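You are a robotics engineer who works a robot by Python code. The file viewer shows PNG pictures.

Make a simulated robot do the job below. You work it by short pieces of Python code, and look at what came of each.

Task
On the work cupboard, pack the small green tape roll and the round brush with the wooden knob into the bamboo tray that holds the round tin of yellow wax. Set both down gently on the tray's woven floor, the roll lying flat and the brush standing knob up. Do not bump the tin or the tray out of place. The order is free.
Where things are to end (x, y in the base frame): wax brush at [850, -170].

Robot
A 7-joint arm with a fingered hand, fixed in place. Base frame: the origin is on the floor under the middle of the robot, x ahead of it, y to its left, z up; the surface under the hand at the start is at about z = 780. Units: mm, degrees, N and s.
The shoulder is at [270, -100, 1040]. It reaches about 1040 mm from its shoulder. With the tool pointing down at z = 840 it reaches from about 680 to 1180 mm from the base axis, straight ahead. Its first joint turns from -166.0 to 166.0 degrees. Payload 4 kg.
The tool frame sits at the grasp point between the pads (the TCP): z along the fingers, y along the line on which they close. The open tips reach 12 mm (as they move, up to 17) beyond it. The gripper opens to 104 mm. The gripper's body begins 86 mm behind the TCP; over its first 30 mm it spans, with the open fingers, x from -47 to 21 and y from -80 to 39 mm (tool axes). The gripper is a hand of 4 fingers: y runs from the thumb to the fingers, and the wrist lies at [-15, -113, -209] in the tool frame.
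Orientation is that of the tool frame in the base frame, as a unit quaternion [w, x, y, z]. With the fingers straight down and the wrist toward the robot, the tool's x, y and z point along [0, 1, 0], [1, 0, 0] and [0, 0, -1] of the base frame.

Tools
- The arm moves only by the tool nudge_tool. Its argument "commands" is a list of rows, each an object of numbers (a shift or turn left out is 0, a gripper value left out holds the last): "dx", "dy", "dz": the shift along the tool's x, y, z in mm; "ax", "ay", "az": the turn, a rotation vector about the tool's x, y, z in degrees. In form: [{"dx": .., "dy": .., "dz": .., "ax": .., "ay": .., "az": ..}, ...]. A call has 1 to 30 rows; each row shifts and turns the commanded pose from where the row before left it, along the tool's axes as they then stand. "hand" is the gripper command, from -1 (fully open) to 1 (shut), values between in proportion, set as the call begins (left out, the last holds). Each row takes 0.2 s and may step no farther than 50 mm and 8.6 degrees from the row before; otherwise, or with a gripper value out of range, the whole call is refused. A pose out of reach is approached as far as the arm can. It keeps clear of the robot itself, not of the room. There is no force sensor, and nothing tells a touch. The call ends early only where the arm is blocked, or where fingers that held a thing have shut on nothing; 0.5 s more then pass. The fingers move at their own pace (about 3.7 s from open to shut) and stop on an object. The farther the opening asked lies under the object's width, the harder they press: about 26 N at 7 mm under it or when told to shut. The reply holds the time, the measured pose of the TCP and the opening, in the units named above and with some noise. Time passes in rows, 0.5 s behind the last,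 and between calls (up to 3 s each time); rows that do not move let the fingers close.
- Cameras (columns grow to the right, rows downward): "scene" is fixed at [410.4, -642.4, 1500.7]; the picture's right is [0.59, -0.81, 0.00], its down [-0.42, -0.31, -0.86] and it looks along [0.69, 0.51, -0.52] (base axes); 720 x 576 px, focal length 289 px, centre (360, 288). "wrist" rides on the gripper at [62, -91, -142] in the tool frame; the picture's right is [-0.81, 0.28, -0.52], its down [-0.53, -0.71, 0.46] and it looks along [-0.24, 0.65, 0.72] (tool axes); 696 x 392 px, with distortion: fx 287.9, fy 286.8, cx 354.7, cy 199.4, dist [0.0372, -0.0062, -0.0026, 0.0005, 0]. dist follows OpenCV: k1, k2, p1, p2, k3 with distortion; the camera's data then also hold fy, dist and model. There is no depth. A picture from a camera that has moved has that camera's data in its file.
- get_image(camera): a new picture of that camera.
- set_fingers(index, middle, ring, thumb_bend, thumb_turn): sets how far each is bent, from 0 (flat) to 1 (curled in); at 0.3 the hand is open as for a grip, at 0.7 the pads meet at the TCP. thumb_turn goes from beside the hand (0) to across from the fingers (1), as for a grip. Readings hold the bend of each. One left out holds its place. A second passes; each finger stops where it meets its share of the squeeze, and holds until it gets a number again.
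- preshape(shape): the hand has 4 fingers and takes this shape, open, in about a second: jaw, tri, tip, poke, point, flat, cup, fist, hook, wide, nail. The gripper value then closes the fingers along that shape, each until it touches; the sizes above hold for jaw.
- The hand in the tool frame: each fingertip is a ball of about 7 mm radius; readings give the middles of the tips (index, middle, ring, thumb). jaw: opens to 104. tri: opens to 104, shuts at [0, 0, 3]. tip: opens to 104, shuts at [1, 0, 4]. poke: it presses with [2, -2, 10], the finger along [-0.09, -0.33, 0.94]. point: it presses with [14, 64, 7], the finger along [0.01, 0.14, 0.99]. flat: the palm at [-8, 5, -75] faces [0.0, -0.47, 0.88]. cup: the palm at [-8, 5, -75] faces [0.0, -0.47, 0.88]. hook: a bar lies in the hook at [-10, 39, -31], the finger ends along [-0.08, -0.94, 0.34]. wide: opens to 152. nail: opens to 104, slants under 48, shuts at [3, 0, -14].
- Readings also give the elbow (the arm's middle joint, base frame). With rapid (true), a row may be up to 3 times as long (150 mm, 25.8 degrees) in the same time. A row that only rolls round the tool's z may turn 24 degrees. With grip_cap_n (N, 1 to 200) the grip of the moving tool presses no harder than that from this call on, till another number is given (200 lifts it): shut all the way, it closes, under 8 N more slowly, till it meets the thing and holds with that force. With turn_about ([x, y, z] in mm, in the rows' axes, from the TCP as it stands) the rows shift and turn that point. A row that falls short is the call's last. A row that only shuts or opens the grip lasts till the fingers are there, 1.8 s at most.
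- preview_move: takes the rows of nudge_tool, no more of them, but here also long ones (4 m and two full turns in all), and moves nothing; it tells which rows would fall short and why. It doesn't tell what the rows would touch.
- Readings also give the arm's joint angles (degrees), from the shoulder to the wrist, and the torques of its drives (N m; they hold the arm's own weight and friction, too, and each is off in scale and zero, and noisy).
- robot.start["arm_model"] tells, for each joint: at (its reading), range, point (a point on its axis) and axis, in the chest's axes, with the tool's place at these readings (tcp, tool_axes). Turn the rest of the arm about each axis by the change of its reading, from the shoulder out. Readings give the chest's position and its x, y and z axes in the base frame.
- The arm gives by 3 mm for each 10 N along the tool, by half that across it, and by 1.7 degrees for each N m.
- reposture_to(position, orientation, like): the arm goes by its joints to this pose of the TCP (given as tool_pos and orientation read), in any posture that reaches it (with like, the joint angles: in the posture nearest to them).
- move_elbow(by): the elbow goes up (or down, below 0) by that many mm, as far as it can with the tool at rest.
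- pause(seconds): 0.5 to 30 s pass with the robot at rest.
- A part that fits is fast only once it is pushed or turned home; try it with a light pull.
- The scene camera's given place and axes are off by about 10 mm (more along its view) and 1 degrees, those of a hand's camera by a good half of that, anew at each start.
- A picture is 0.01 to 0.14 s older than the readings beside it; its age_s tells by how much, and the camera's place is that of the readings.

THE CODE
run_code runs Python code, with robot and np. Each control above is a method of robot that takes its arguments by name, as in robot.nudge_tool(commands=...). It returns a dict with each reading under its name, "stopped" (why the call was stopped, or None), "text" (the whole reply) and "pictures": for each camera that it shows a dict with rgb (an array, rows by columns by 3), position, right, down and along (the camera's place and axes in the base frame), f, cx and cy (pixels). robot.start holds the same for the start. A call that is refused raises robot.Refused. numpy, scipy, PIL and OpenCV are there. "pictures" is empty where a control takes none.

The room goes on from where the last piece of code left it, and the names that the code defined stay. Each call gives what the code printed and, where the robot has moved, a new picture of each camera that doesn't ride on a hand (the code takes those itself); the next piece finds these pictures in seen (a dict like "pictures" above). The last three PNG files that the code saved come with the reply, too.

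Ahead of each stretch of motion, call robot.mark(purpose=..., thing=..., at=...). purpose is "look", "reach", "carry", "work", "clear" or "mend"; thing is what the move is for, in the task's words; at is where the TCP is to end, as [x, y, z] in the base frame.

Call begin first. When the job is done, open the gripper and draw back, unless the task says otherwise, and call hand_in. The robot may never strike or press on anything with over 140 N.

Request:
begin()

```text
The code runs in /workdir/runs/start0.
time: 0.0
tool_pos: [672.3, -303.8, 1054.1]
orientation: [-0.001, 0.707, 0.707, 0.0]
width: 103.8
shape: jaw
bend: [0.3, 0.3, 0.3, 0.3, 0.97]
fingertips: [[5.8, 57.8, 3.2], [-10.6, 58.1, 3.5], [-28.6, 58.6, 0.3], [0.5, -58.8, 2.7]]
joint angles: [35.6, -0.1, -1.6, 127.9, 47.2, 29.7, -74.4]
joint torques: [-0.79, -10.48, -0.09, -8.83, 0.43, -0.04, 0.03]
elbow: [299.9, -122.5, 1465.5]
chest position: [271.5, -0.8, 1038.5]
chest axes: [[1.0, 0.0004, -0.0015], [-0.0004, 1.0, 0.0012], [0.0015, -0.0012, 1.0]]
at 0 s; pictures: scene
```

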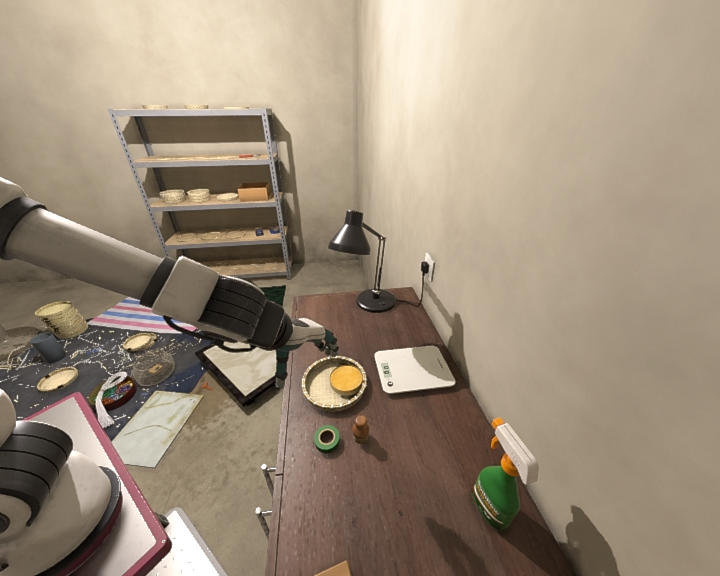

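```python
from PIL import Image
import cv2
print(robot.start.keys())
print(robot.start['arm_model'])
s=robot.get_image(camera='scene'); w=robot.get_image(camera='wrist')
S0=s['pictures']['scene']; W0=w['pictures']['wrist']
print({k:v for k,v in S0.items() if k!='rgb'}); print({k:v for k,v in W0.items() if k!='rgb'})
def crop(P,box,k,name):
    im=Image.fromarray(np.asarray(P['rgb']).astype('uint8')).crop(box)
    im=im.resize((im.width*k,im.height*k),Image.BICUBIC); im.save(name)
crop(S0,(280,330,400,470),8,'a.png')
crop(W0,(0,0,696,392),2,'b.png')
```

```text
dict_keys(['stopped', 'text', 'time', 'tool_pos', 'orientation', 'width', 'shape', 'bend', 'fingertips', 'joint angles', 'joint torques', 'elbow', 'chest position', 'chest axes', 'pictures', 'arm_model'])
{'at': [35.57, -0.15, -1.63, 127.94, 47.22, 29.75, -74.43], 'range': [[-164.0, 164.0], [-84.0, 118.0], [-147.0, 147.0], [2.0, 147.0], [-164.0, 164.0], [-115.0, 115.0], [-172.0, 172.0]], 'point': [[-1.3, -99.0, -142.8], [-1.5, -98.8, 1.2], [-2.0, -98.5, 128.4], [28.8, -121.9, 425.4], [124.2, -194.3, 383.5], [285.3, -316.6, 227.2], [327.6, -316.7, 171.4]], 'axis': [[0.0015, -0.0012, -1.0], [0.5817, 0.8134, -0.0001], [-0.0036, 0.0027, 1.0], [0.6047, 0.7965, 0.0], [0.6303, -0.4785, -0.6114], [0.7681, 0.2696, 0.5809], [0.6034, -0.0008, -0.7974]], 'slides': [False, False, False, False, False, False, False], 'tcp': [399.2, -301.8, 18.2], 'tool_axes': [[-0.0005, 1.0, -0.0014], [1.0, 0.0005, 0.002], [0.002, -0.0014, -1.0]]}
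{'position': array([ 410.4, -642.4, 1500.7]), 'right': array([ 0.5927, -0.8054,  0.    ]), 'down': array([-0.4176, -0.3073, -0.8551]), 'along': array([ 0.6887,  0.5068, -0.5184]), 'f': 288.6, 'cx': 360.0, 'cy': 288.0, 'age_s': 0.086}
{'position': array([ 582.6, -242.2, 1195.9]), 'right': array([ 0.2754, -0.8109,  0.5164]), 'down': array([-0.7142, -0.5322, -0.4548]), 'along': array([ 0.6435, -0.2435, -0.7256]), 'f': 287.9, 'cx': 354.7, 'cy': 199.4, 'fy': 286.8, 'dist': array([ 0.0372, -0.0062, -0.0026,  0.0005,  0.    ]), 'model': 'radial', 'age_s': 0.045}
at 0 s; pictures: a.png, b.png
```

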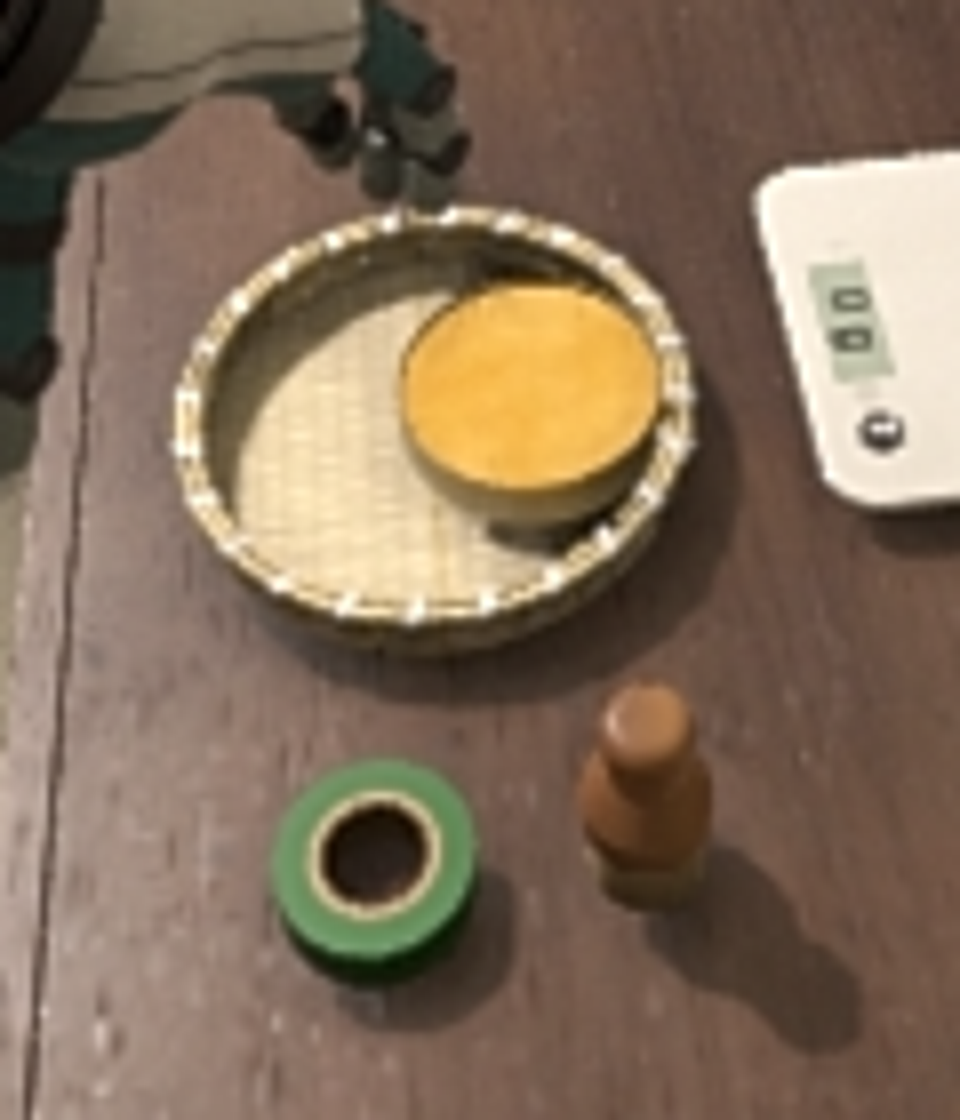

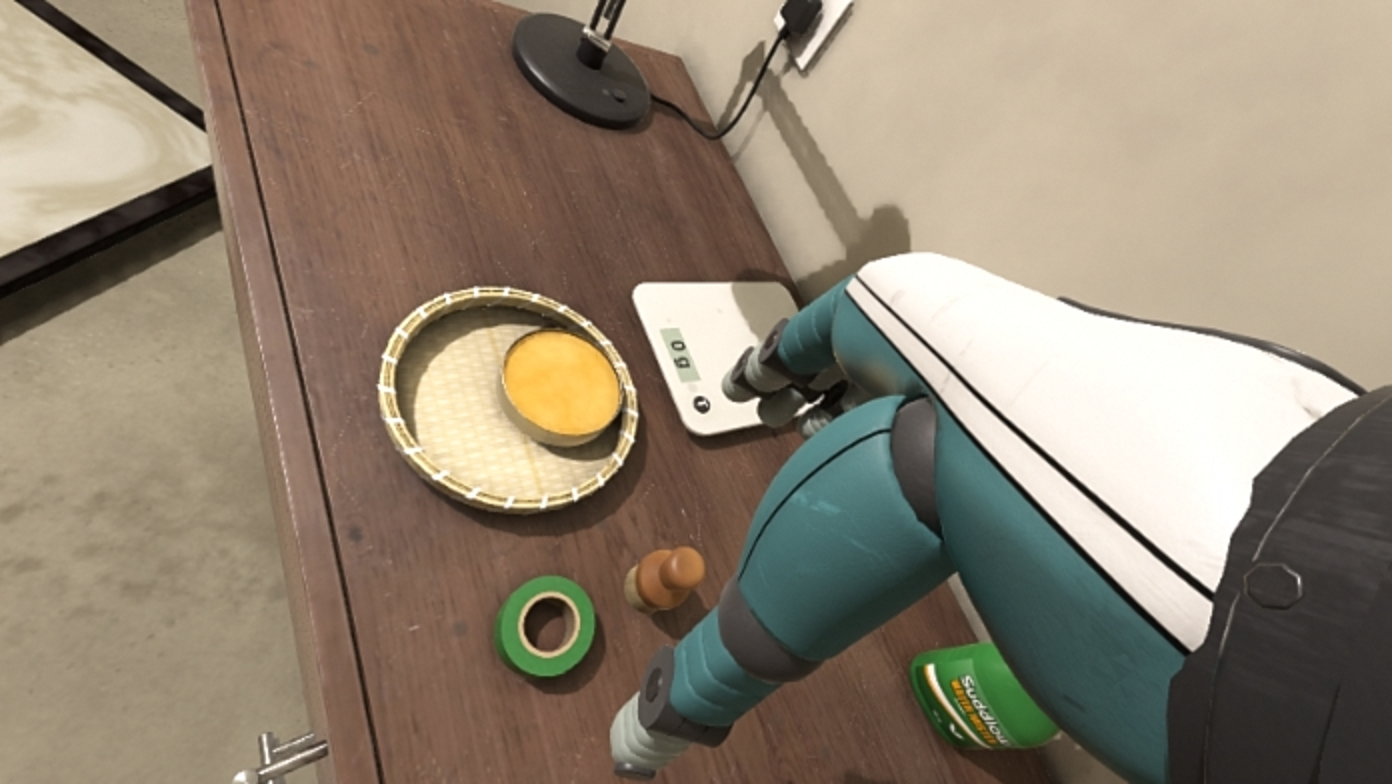

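```python
def ray(P,u,v):
    if 'dist' in P:
        K=np.array([[P['f'],0,P['cx']],[0,P['fy'],P['cy']],[0,0,1]])
        x,y=cv2.undistortPoints(np.array([[[u,v]]],float),K,np.array(P['dist']))[0,0]
    else: x,y=(u-P['cx'])/P['f'],(v-P['cy'])/P['f']
    d=np.array(P['right'])*x+np.array(P['down'])*y+np.array(P['along'])
    return np.array(P['position'],float),d/np.linalg.norm(d)
def onz(P,u,v,z):
    o,d=ray(P,u,v); return o+d*(z-o[2])/d[2]
def proj(P,X):
    X=np.atleast_2d(X)-np.array(P['position'])
    c=np.stack([X@np.array(P['right']),X@np.array(P['down']),X@np.array(P['along'])],1)
    K=np.array([[P['f'],0,P['cx']],[0,P.get('fy',P['f']),P['cy']],[0,0,1]])
    return cv2.projectPoints(c,np.zeros(3),np.zeros(3),K,np.array(P.get('dist',np.zeros(5)),float))[0][:,0]
def tri(*obs):
    A=np.zeros((3,3));b=np.zeros(3);rs=[]
    for P,u,v in obs:
        o,d=ray(P,u,v);M=np.eye(3)-np.outer(d,d);A+=M;b+=M@o;rs.append((o,M))
    X=np.linalg.solve(A,b)
    return X.round(1),[round(float(np.linalg.norm(M@(X-o))),1) for o,M in rs]
def avg(cam,n=6):
    ps=[robot.get_image(camera=cam)['pictures'][cam] for i in range(n)]
    P=dict(ps[-1]); P['rgb']=np.mean([np.asarray(p['rgb'],float) for p in ps],0)
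    for k in ['position','right','down','along']: P[k]=np.mean([p[k] for p in ps],0)
    return P
S0=avg('scene');W0=avg('wrist')
crop(W0,(230,255,370,350),9,'a.png')
crop(W0,(180,130,330,270),8,'b.png')
sc=lambda x,y:(280+x/8,330+y/8)
print('tape',tri((S0,*sc(375,857)),(W0,549/2,625/2)))
print('tin',tri((S0,*sc(531,386)),(W0,562/2,383/2)))
print('knob',tri((S0,*sc(648,725)),(W0,683/2,568/2)))
print('tray',tri((S0,*sc(435,413)),(W0,509/2,398/2)))
print('button',tri((S0,*sc(881,431)),(W0,702/2,404/2)))
print(robot.get_image(camera='scene')['text'])
```

```text
tape (array([ 693.5, -327. ,  813.9]), [6.2, 6.2])
tin (array([ 864.3, -251.9,  810.8]), [9.5, 9.5])
knob (array([ 755.2, -385.5,  853. ]), [8.5, 8.5])
tray (array([ 835.5, -225.7,  802.3]), [12.0, 12.0])
button (array([ 928.1, -368.5,  807.6]), [8.7, 8.7])
taken
at 0 s; pictures: a.png, b.png
```

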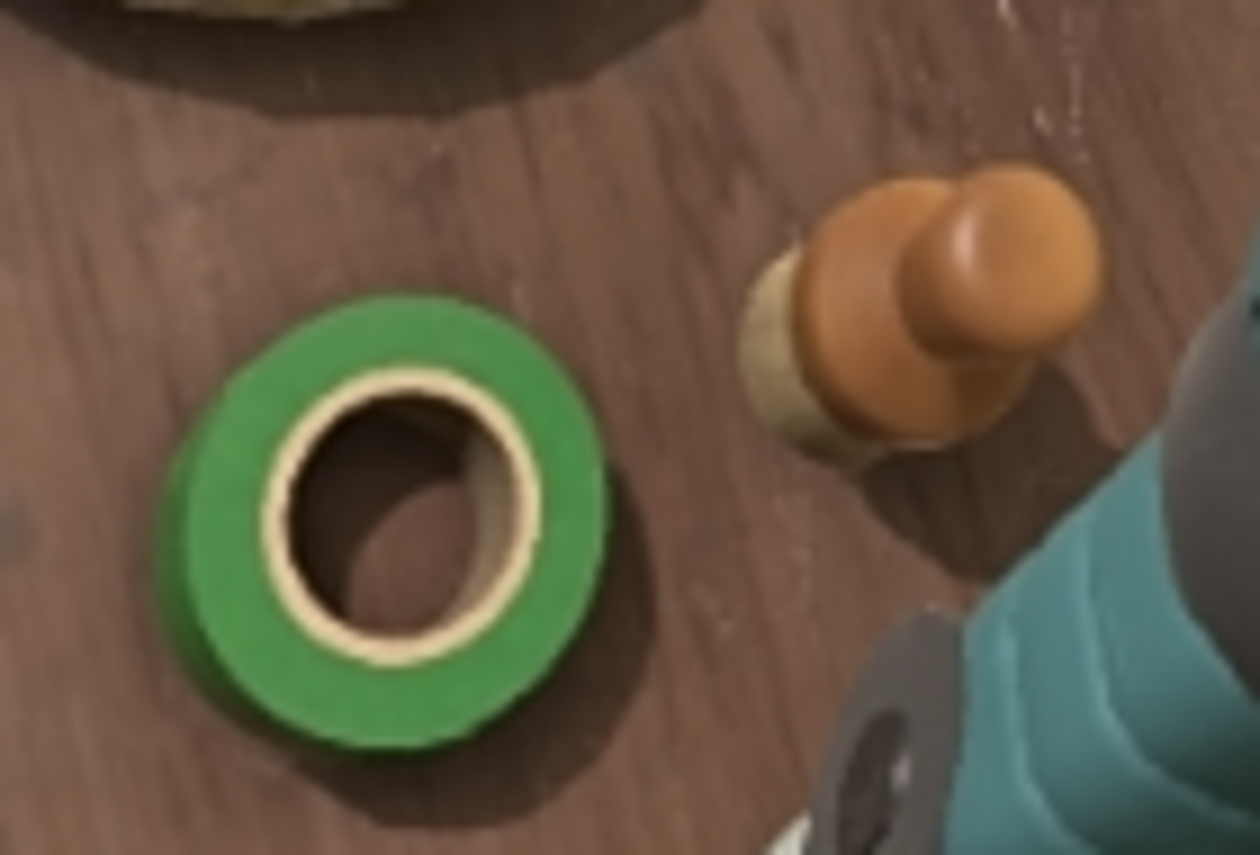

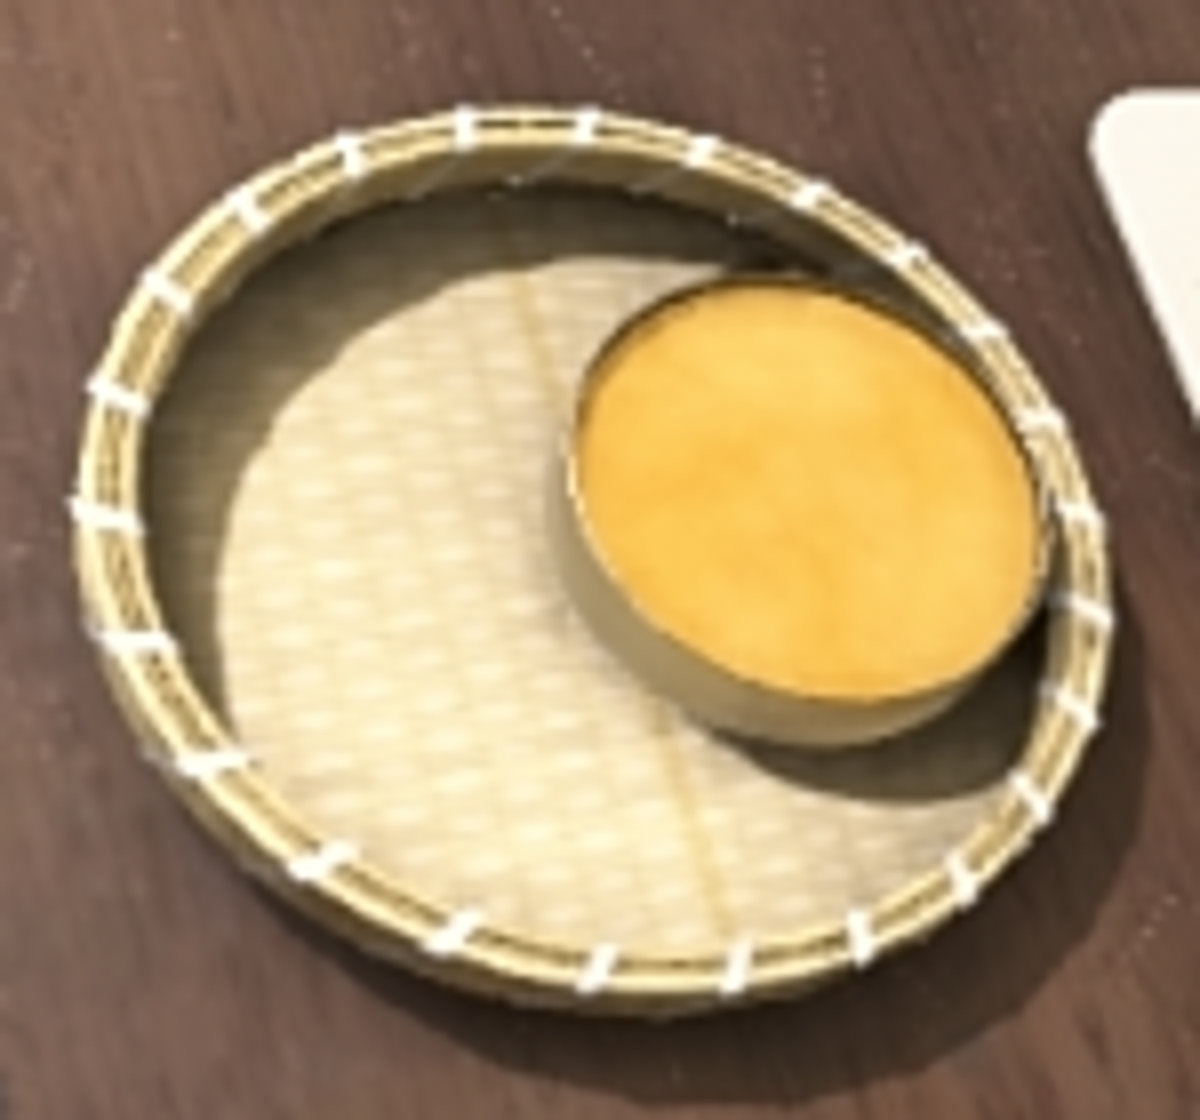

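```python
from scipy.optimize import least_squares
from scipy.spatial.transform import Rotation as Rot
def circ(P,pts,z):
    X=np.array([onz(P,u,v,z) for u,v in pts])[:,:2]
    r=least_squares(lambda p:np.linalg.norm(X-p[:2],axis=1)-p[2],[*X.mean(0),30])
    return r.x.round(1),np.abs(r.fun).max().round(1)
A=lambda L:[(230+x/9-.5,255+y/9-.5) for x,y in L]
B=lambda L:[(180+x/8-.5,130+y/8-.5) for x,y in L]
C=lambda L:[(280+x/8-.5,330+y/8-.5) for x,y in L]
tapeW=A([(410,293),(540,345),(608,490),(555,660),(390,750),(245,685),(187,530),(255,365)])
tapeS=C([(378,759),(452,790),(478,855),(445,930),(375,958),(300,925),(272,860),(305,785)])
for z in (795,800,805,810): print('tape',z,circ(W0,tapeW,z),circ(S0,tapeS,z))
rimW=B([(466,128),(586,127),(701,152),(810,195),(905,257),(983,335),(1042,422),(1079,517),(1090,615),(1075,711),(1033,799),(963,882),(861,938),(738,969),(598,968),(453,936),(320,863),(208,763),(135,645),(106,519),(118,397),(168,293),(249,210),(351,155)])
rimS=C([(451,214),(510,222),(565,238),(612,267),(650,303),(672,350),(682,395),(677,445),(650,495),(605,538),(553,578),(487,602),(416,608),(348,604),(280,583),(232,545),(197,500),(185,447),(188,395),(208,346),(240,302),(283,265),(335,240),(392,222)])
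for z in (800,810,815,820): print('rim',z,circ(W0,rimW,z),circ(S0,rimS,z))
tinW=B([(770,274),(930,330),(1040,470),(1035,590),(960,675),(850,702),(700,655),(590,545),(566,440),(630,320)])
tinS=C([(535,280),(620,305),(662,380),(625,455),(525,492),(435,455),(400,385),(440,312)])
for z in (805,810,815): print('tin',z,circ(W0,tinW,z),circ(S0,tinS,z))
print('brush bottom',circ(W0,A([(800,247),(760,280),(738,340),(760,410),(810,455),(860,468)]),780),circ(S0,C([(600,880),(620,902),(650,910),(680,900),(697,880)]),780))
print('tape bottom',circ(W0,A([(175,460),(152,540),(170,640),(215,705),(290,745)]),780),circ(S0,C([(300,950),(340,978),(380,985),(430,967),(465,920)]),780))
for z in (800,810,820): print('ferr',z,circ(W0,A([(930,178),(860,195),(805,255),(795,330),(830,410),(900,448),(980,430),(1030,375)]),z))
for z in (840,850,860): print('knob',z,circ(W0,A([(1010,165),(1075,195),(1102,260),(1070,330),(960,182)]),z))
```

```text
tape 795 (array([ 693.8, -329. ,   31.3]), np.float64(0.4)) (array([ 709. , -316.2,   33. ]), np.float64(1.7))
tape 800 (array([ 692.4, -327.9,   30.9]), np.float64(0.4)) (array([ 706.9, -318.5,   32.8]), np.float64(1.7))
tape 805 (array([ 691.1, -326.8,   30.5]), np.float64(0.4)) (array([ 704.8, -320.8,   32.5]), np.float64(1.7))
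tape 810 (array([ 689.7, -325.8,   30.1]), np.float64(0.4)) (array([ 702.7, -323.1,   32.3]), np.float64(1.7))
rim 800 (array([ 836.3, -229.7,   92. ]), np.float64(0.6)) (array([ 858. , -212.6,   95.4]), np.float64(1.9))
rim 810 (array([ 829.9, -230. ,   89.7]), np.float64(0.5)) (array([ 851.6, -218.7,   94.1]), np.float64(1.9))
rim 815 (array([ 826.7, -230.2,   88.5]), np.float64(0.5)) (array([ 848.4, -221.8,   93.4]), np.float64(1.9))
rim 820 (array([ 823.5, -230.3,   87.4]), np.float64(0.5)) (array([ 845.2, -224.8,   92.7]), np.float64(1.9))
tin 805 (array([ 861.1, -252.1,   49.1]), np.float64(0.7)) (array([ 883., -241.,   51.]), np.float64(1.6))
tin 810 (array([ 857.6, -252. ,   48.4]), np.float64(0.7)) (array([ 879.6, -243.9,   50.6]), np.float64(1.6))
tin 815 (array([ 854. , -251.8,   47.8]), np.float64(0.7)) (array([ 876.2, -246.7,   50.2]), np.float64(1.6))
brush bottom (array([ 752.3, -389.3,   19. ]), np.float64(0.6)) (array([ 767.1, -381.7,   17.3]), np.float64(0.0))
tape bottom (array([ 692.1, -326.7,   29.4]), np.float64(0.2)) (array([ 706.5, -319.2,   29.5]), np.float64(0.5))
ferr 800 (array([ 755.9, -392.2,   22.5]), np.float64(0.9))
ferr 810 (array([ 751.5, -388.4,   21.9]), np.float64(0.9))
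ferr 820 (array([ 747.1, -384.6,   21.3]), np.float64(0.8))
knob 840 (array([ 755. , -390. ,   14.2]), np.float64(0.5))
knob 850 (array([ 750.2, -385.8,   13.8]), np.float64(0.5))
knob 860 (array([ 745.3, -381.7,   13.4]), np.float64(0.5))
at 0 s; pictures: none, as the robot has not moved
```

```python
from scipy.spatial.transform import Slerp
R0=np.array([[0,1,0],[1,0,0],[0,0,-1.]])
def Ryaw(a): return Rot.from_euler('z',a,degrees=True).as_matrix()@R0
def q2R(q): return Rot.from_quat([q[1],q[2],q[3],q[0]]).as_matrix()
cmd={'p':np.array(robot.start['tool_pos'],float),'R':q2R(robot.start['orientation'])}
def plan(wps,R1=None,step=35,astep=7.5,start=None,ease=True,smooth=2):
    st=start or cmd
    p0,Ra=st['p'],st['R']; R1=Ra if R1 is None else R1
    P=np.array([p0]+[np.array(w,float) for w in wps])
    for _ in range(smooth if len(P)>2 else 0):
        Q=[P[0]]
        for i in range(len(P)-1):
            if i>0: Q.append(.75*P[i]+.25*P[i+1])
            if i<len(P)-2: Q.append(.25*P[i]+.75*P[i+1])
        Q.append(P[-1]);P=np.array(Q)
    L=np.r_[0,np.cumsum(np.linalg.norm(np.diff(P,axis=0),axis=1))]
    ang=np.degrees(Rot.from_matrix(Ra.T@R1).magnitude())
    k=1.25 if ease else 1
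    n=int(max(1,np.ceil(k*L[-1]/step),np.ceil(k*ang/astep)))
    t=np.arange(1,n+1)/n
    if ease: t=.5*t+.5*(3*t**2-2*t**3)
    sl=Slerp([0,1],Rot.from_matrix([Ra,R1]))
    rows=[];p,R=p0,Ra;pts=[]
    for ti in t:
        pn=np.array([np.interp(ti*L[-1],L,P[:,j]) for j in range(3)]);Rn=sl(min(ti,1)).as_matrix()
        d=R.T@(pn-p);a=Rot.from_matrix(R.T@Rn).as_rotvec(degrees=True)
        rows.append(dict(zip(['dx','dy','dz','ax','ay','az'],map(float,[*d,*a]))));p,R=pn,Rn;pts.append(pn)
    return rows,{'p':p,'R':R},np.array(pts)
def go(wps,R1=None,step=35,astep=7.5,ease=True,**kw):
    rows,end,_=plan(wps,R1,step,astep,ease=ease)
    r=robot.nudge_tool(commands=rows,**kw); cmd.update(end); print(r['text']); return r
rows,e,pts=plan([(693,-326,875)],Ryaw(55))
r2,e2,_=plan([(693,-326,800)],start=e)
r3,e3,_=plan([(693,-326,880),(788,-205,880),(788,-205,805)],start=e2,step=50)
print(len(rows),len(r2),len(r3))
print(robot.preview_move(commands=rows+r2+r3)['text'])
```

```text
10 3 7
every row is in reach
fingertips at the last pose, as now bent (base frame): [[815.0, -154.0, 803.0], [830.0, -163.0, 802.0], [844.0, -173.0, 806.0], [753.0, -253.0, 805.0]]
at 0 s; pictures: scene
```

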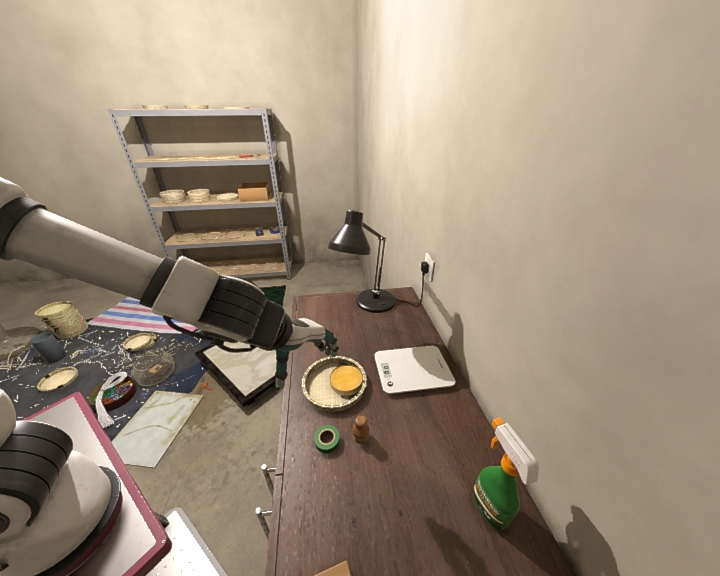

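```python
print('spray',onz(S0,497,515,780))
robot.mark(purpose='reach',thing='small green tape roll',at=[693,-326,800])
r=robot.preshape(shape='tri'); print(r['text'])
r1=go([(693,-326,885)],Ryaw(55),hand=-0.62)
W1=avg('wrist');S1=avg('scene',3)
crop(W1,(0,0,696,392),2,'a.png');crop(S1,(240,320,420,500),6,'b.png')
```

```text
spray [ 798.64667943 -713.34324635  780.        ]
time: 0.9
tool_pos: [672.5, -303.8, 1053.8]
orientation: [-0.001, 0.707, 0.707, 0.0]
width: 102.4
shape: tri
bend: [0.31, 0.3, 0.92, 0.3, 0.97]
fingertips: [[7.4, 57.9, 3.3], [-9.1, 59.2, 4.0], [-24.8, -6.7, -49.3], [0.5, -58.8, 2.7]]
joint angles: [35.5, -0.1, -1.6, 127.9, 47.2, 29.8, -74.3]
joint torques: [-0.98, -10.47, 0.08, -8.78, 0.4, -0.04, 0.02]
elbow: [300.0, -121.7, 1465.1]
chest position: [271.5, -0.9, 1038.5]
chest axes: [[1.0, 0.0, -0.0015], [0.0, 1.0, 0.0012], [0.0015, -0.0012, 1.0]]
time: 4.0
tool_pos: [691.7, -327.2, 886.8]
orientation: [0.001, 0.299, 0.954, 0.001]
width: 84.3
shape: tri
bend: [0.37, 0.38, 0.95, 0.38, 0.98]
fingertips: [[9.2, 49.5, 3.8], [-8.7, 49.2, 3.7], [-24.2, -6.8, -55.4], [-0.9, -49.8, 3.0]]
joint angles: [43.1, 30.1, 1.9, 115.8, 49.1, 50.8, -134.3]
joint torques: [-1.14, -20.36, 0.53, -6.06, 0.36, 0.69, 0.1]
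elbow: [448.8, -268.8, 1386.8]
joints allow a turn about the tool's z of: [360.0, -150.0]
chest position: [271.7, -1.3, 1038.5]
chest axes: [[1.0, 0.0, -0.0016], [0.0, 1.0, 0.0015], [0.0016, -0.0015, 1.0]]
at 4 s; pictures: scene, a.png, b.png
```

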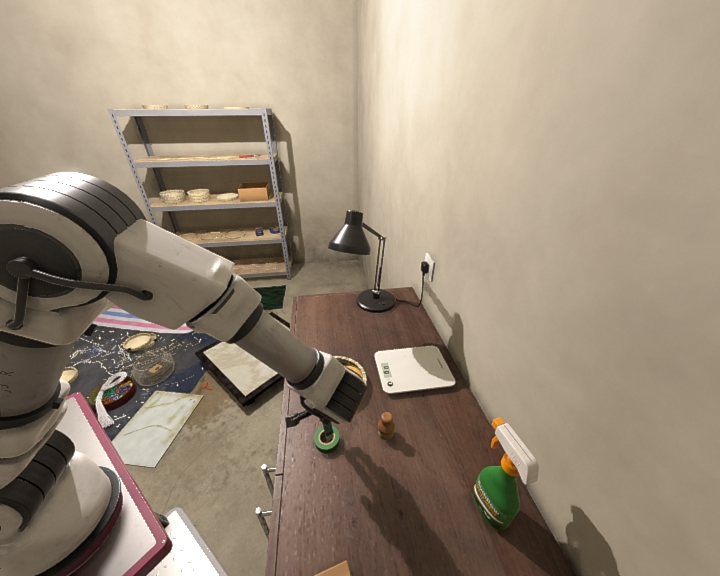

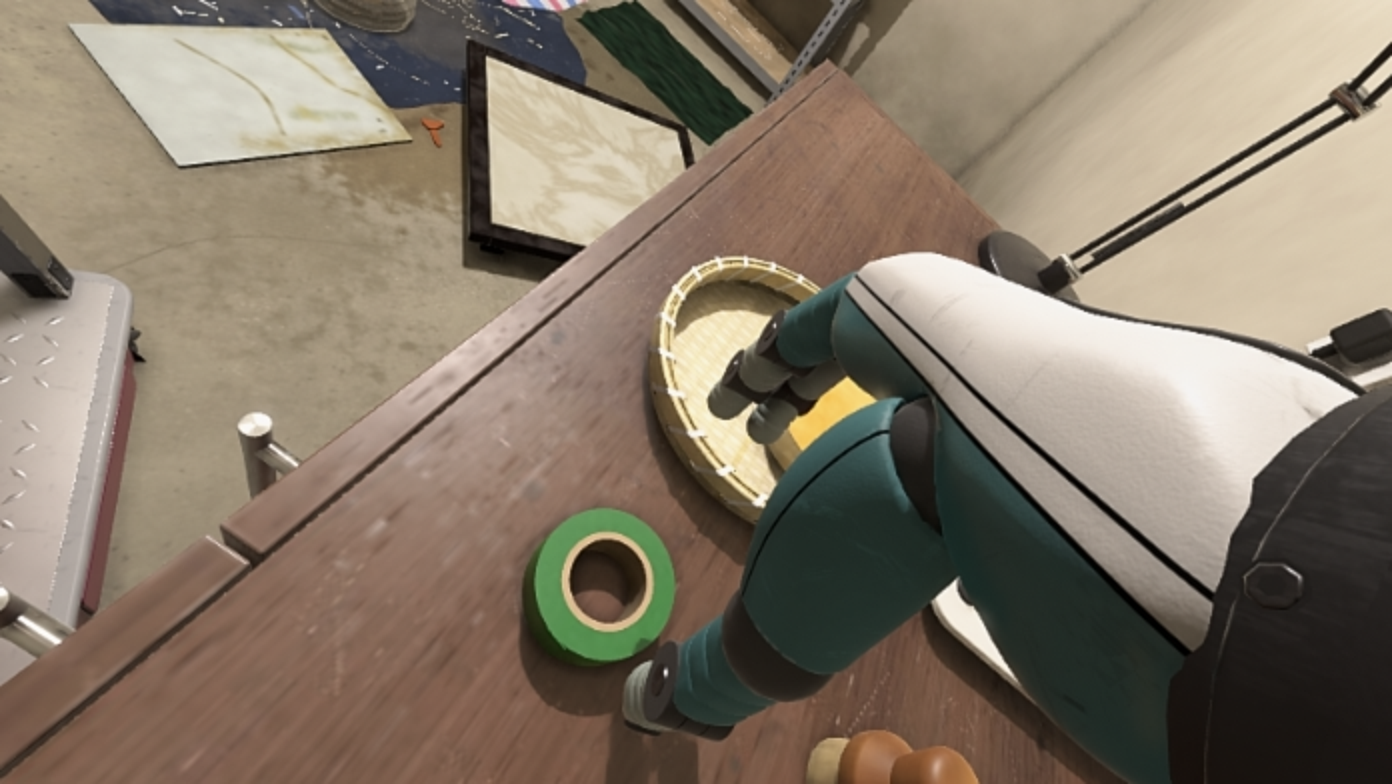

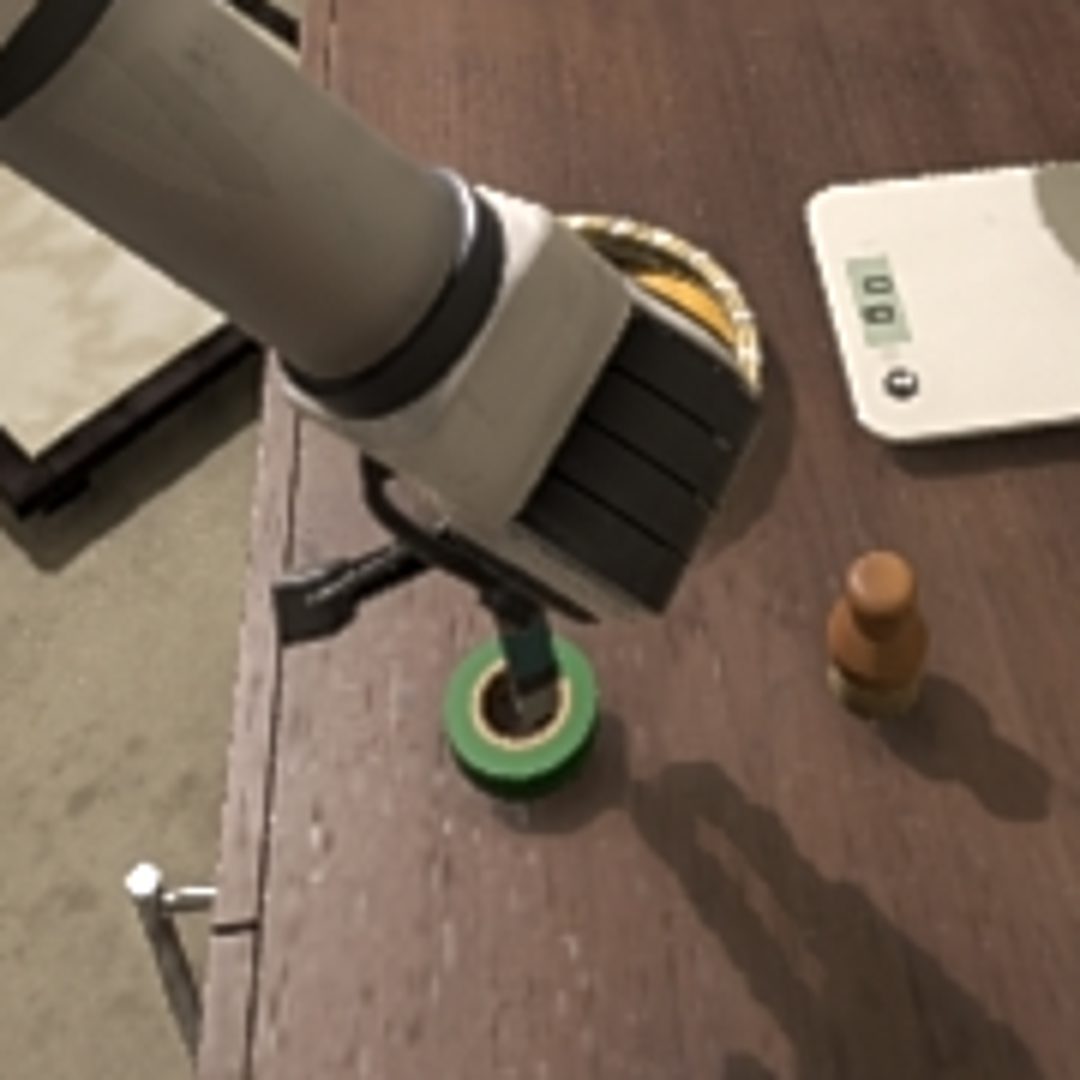

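```python
crop(W1,(250,240,380,380),8,'a.png')
crop(W1,(315,115,435,265),8,'b.png')
def tips(r):
    R=q2R(r['orientation']);return np.array(r['tool_pos'])+np.array(r['fingertips'])@R.T
print(proj(W1,tips(r1)), proj(W0,tips(robot.start)))
print(proj(S1,tips(r1)), proj(S0,tips(robot.start)))
def ring(P,box):
    # centre line of the pale cardboard core's top
    im=np.asarray(P['rgb'],float)[box[1]:box[3],box[0]:box[2]]
    m=(im[...,0]>185)&(im[...,1]>155)&(im[...,0]-im[...,2]>35)
    v,u=np.nonzero(m);return list(zip(u+box[0],v+box[1]))
c0=ring(W0,(255,290,295,335));c1=ring(W1,(275,260,332,320))
for z in (795,800,805,810,815): print(z,circ(W0,c0,z),circ(W1,c1,z))
```

```text
[[363.21843133 194.23675632]
 [382.71745668 207.46341108]
 [456.93760765 256.70119236]
 [329.73650827 341.92114674]] [[369.45333245 186.42009888]
 [386.6035277  198.06719963]
 [407.68447217 208.18998161]
 [320.37868818 356.88847588]]
[[314.61719147 406.09886341]
 [321.78031324 404.14190456]
 [332.19019877 405.66947903]
 [328.0110678  441.83242541]] [[319.60088943 354.80173584]
 [325.31459293 358.07338029]
 [331.7284699  360.50632658]
 [279.05953867 391.39138242]]
795 (array([ 693.7, -328.9,   18.9]), np.float64(1.4)) (array([ 695.4, -326.8,   19. ]), np.float64(1.4))
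800 (array([ 692.3, -327.8,   18.6]), np.float64(1.4)) (array([ 693.1, -327.6,   18.6]), np.float64(1.4))
805 (array([ 691. , -326.7,   18.4]), np.float64(1.4)) (array([ 690.9, -328.4,   18.2]), np.float64(1.3))
810 (array([ 689.6, -325.6,   18.2]), np.float64(1.4)) (array([ 688.6, -329.2,   17.7]), np.float64(1.3))
815 (array([ 688.2, -324.5,   17.9]), np.float64(1.3)) (array([ 686.3, -330. ,   17.3]), np.float64(1.3))
at 4 s; pictures: a.png, b.png
```

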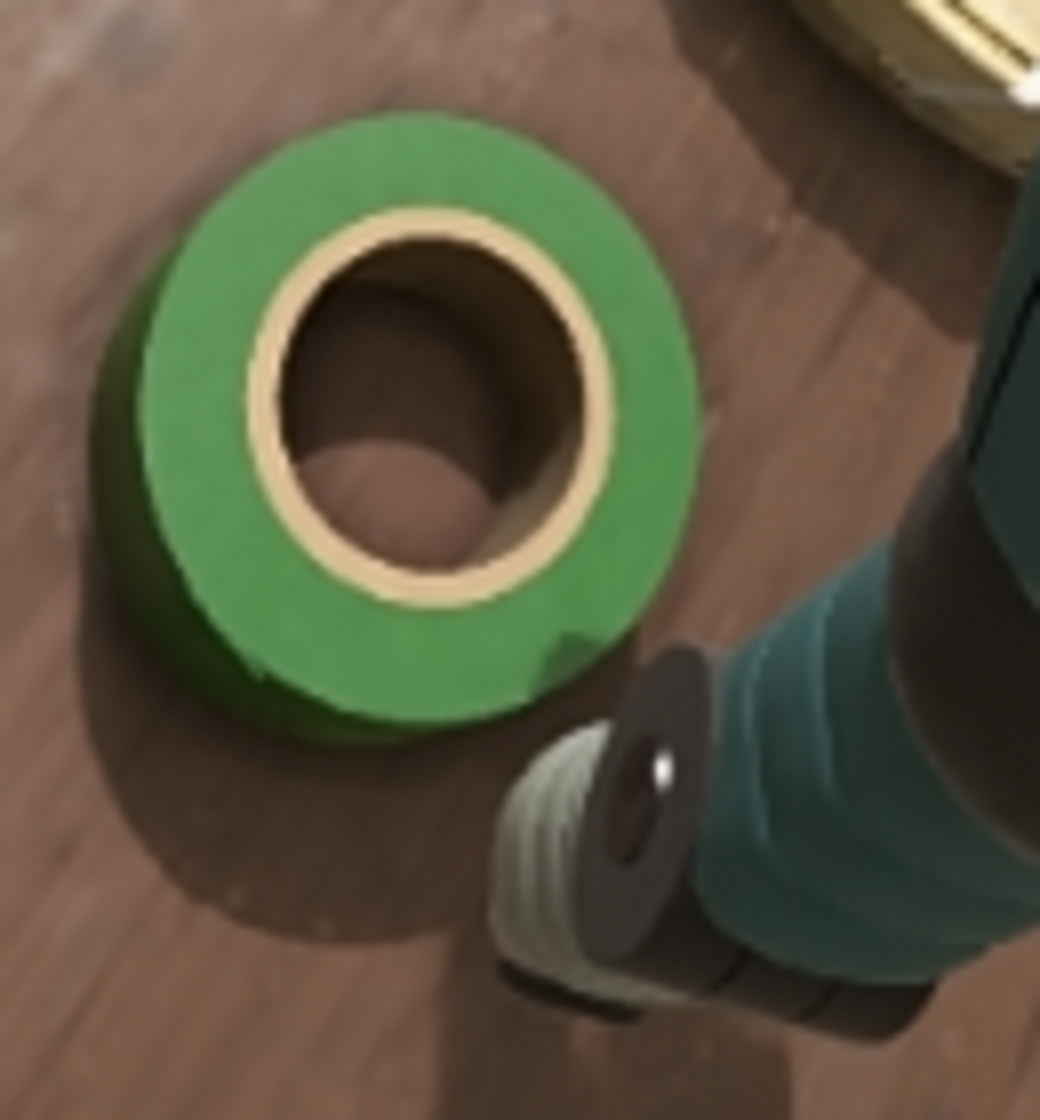

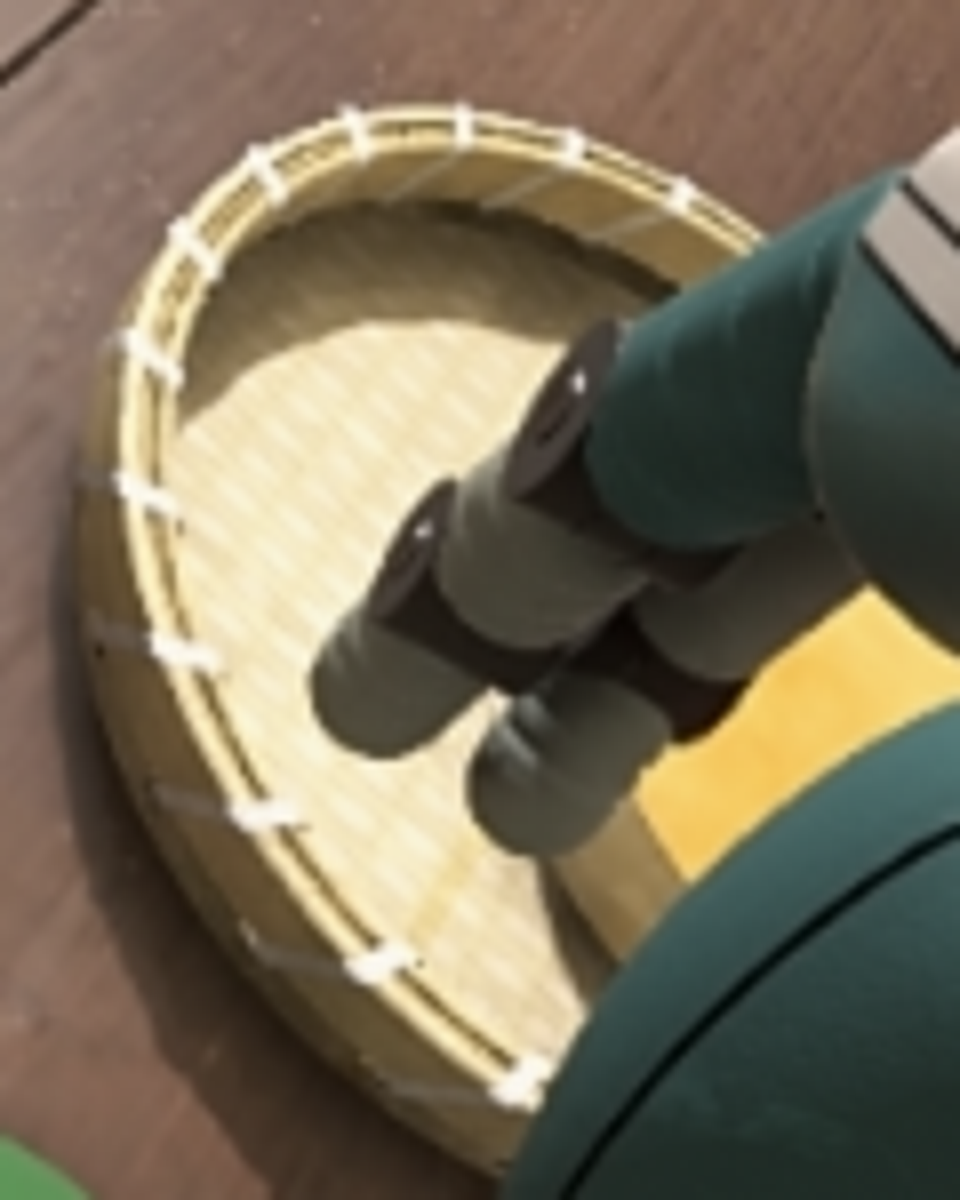

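```python
D=lambda L:[(315+x/8-.5,115+y/8-.5) for x,y in L]
rim1=D([(681,192),(572,147),(463,127),(356,135),(266,175),(195,248),(152,357),(147,495),(186,654),(264,815),(380,964),(520,1083)])
X0=np.array([onz(W0,*p,812) for p in rimW])
def match(P,pts,off=0):
    out=[]
    for p in pts:
        d=np.linalg.norm(X0-(onz(P,*p,812)+off),axis=1);out.append((int(d.argmin()),p,round(float(d.min()),1)))
    return out
m1=match(W1,rim1);mS=match(S0,rimS,np.array([-21.7,-10,0]))
print([(a,c) for a,b,c in m1]);print([(a,c) for a,b,c in mS])
views={'W0':W0,'W1':W1,'S0':S0}
obs=[('W0',f'r{i}',p,.5) for i,p in enumerate(rimW)]+[('W1',f'r{i}',p,.5) for i,p,_ in m1]+[('S0',f'r{i}',p,.7) for i,p,_ in mS]
cen=lambda P,pts,z:tuple(proj(P,[*circ(P,pts,z)[0][:2],z])[0])
obs+=[('W0','tape',cen(W0,c0,803),.3),('W1','tape',cen(W1,c1,803),.3),('S0','tape',cen(S0,tapeS,803),.4),('W0','tin',cen(W0,tinW,810),.4),('S0','tin',cen(S0,tinS,810),.4)]
crop(W0,(100,340,180,392),10,'a.png')
crop(W1,(0,0,450,330),3,'b.png')
crop(S0,(90,280,330,530),5,'c.png')
```

```text
[(23, 1.4), (22, 2.3), (21, 3.0), (20, 3.7), (19, 3.5), (18, 3.5), (17, 3.6), (16, 3.0), (15, 2.9), (14, 2.8), (13, 2.7), (12, 2.6)]
[(1, 6.0), (2, 5.0), (3, 4.9), (4, 4.4), (5, 5.4), (6, 5.3), (7, 5.0), (8, 5.7), (9, 4.8), (10, 3.5), (11, 4.3), (12, 4.9), (13, 4.0), (14, 5.1), (15, 5.7), (16, 5.0), (17, 5.2), (18, 4.2), (19, 4.7), (20, 4.4), (21, 5.0), (22, 5.5), (23, 4.3), (0, 5.0)]
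at 4 s; pictures: a.png, b.png, c.png
```

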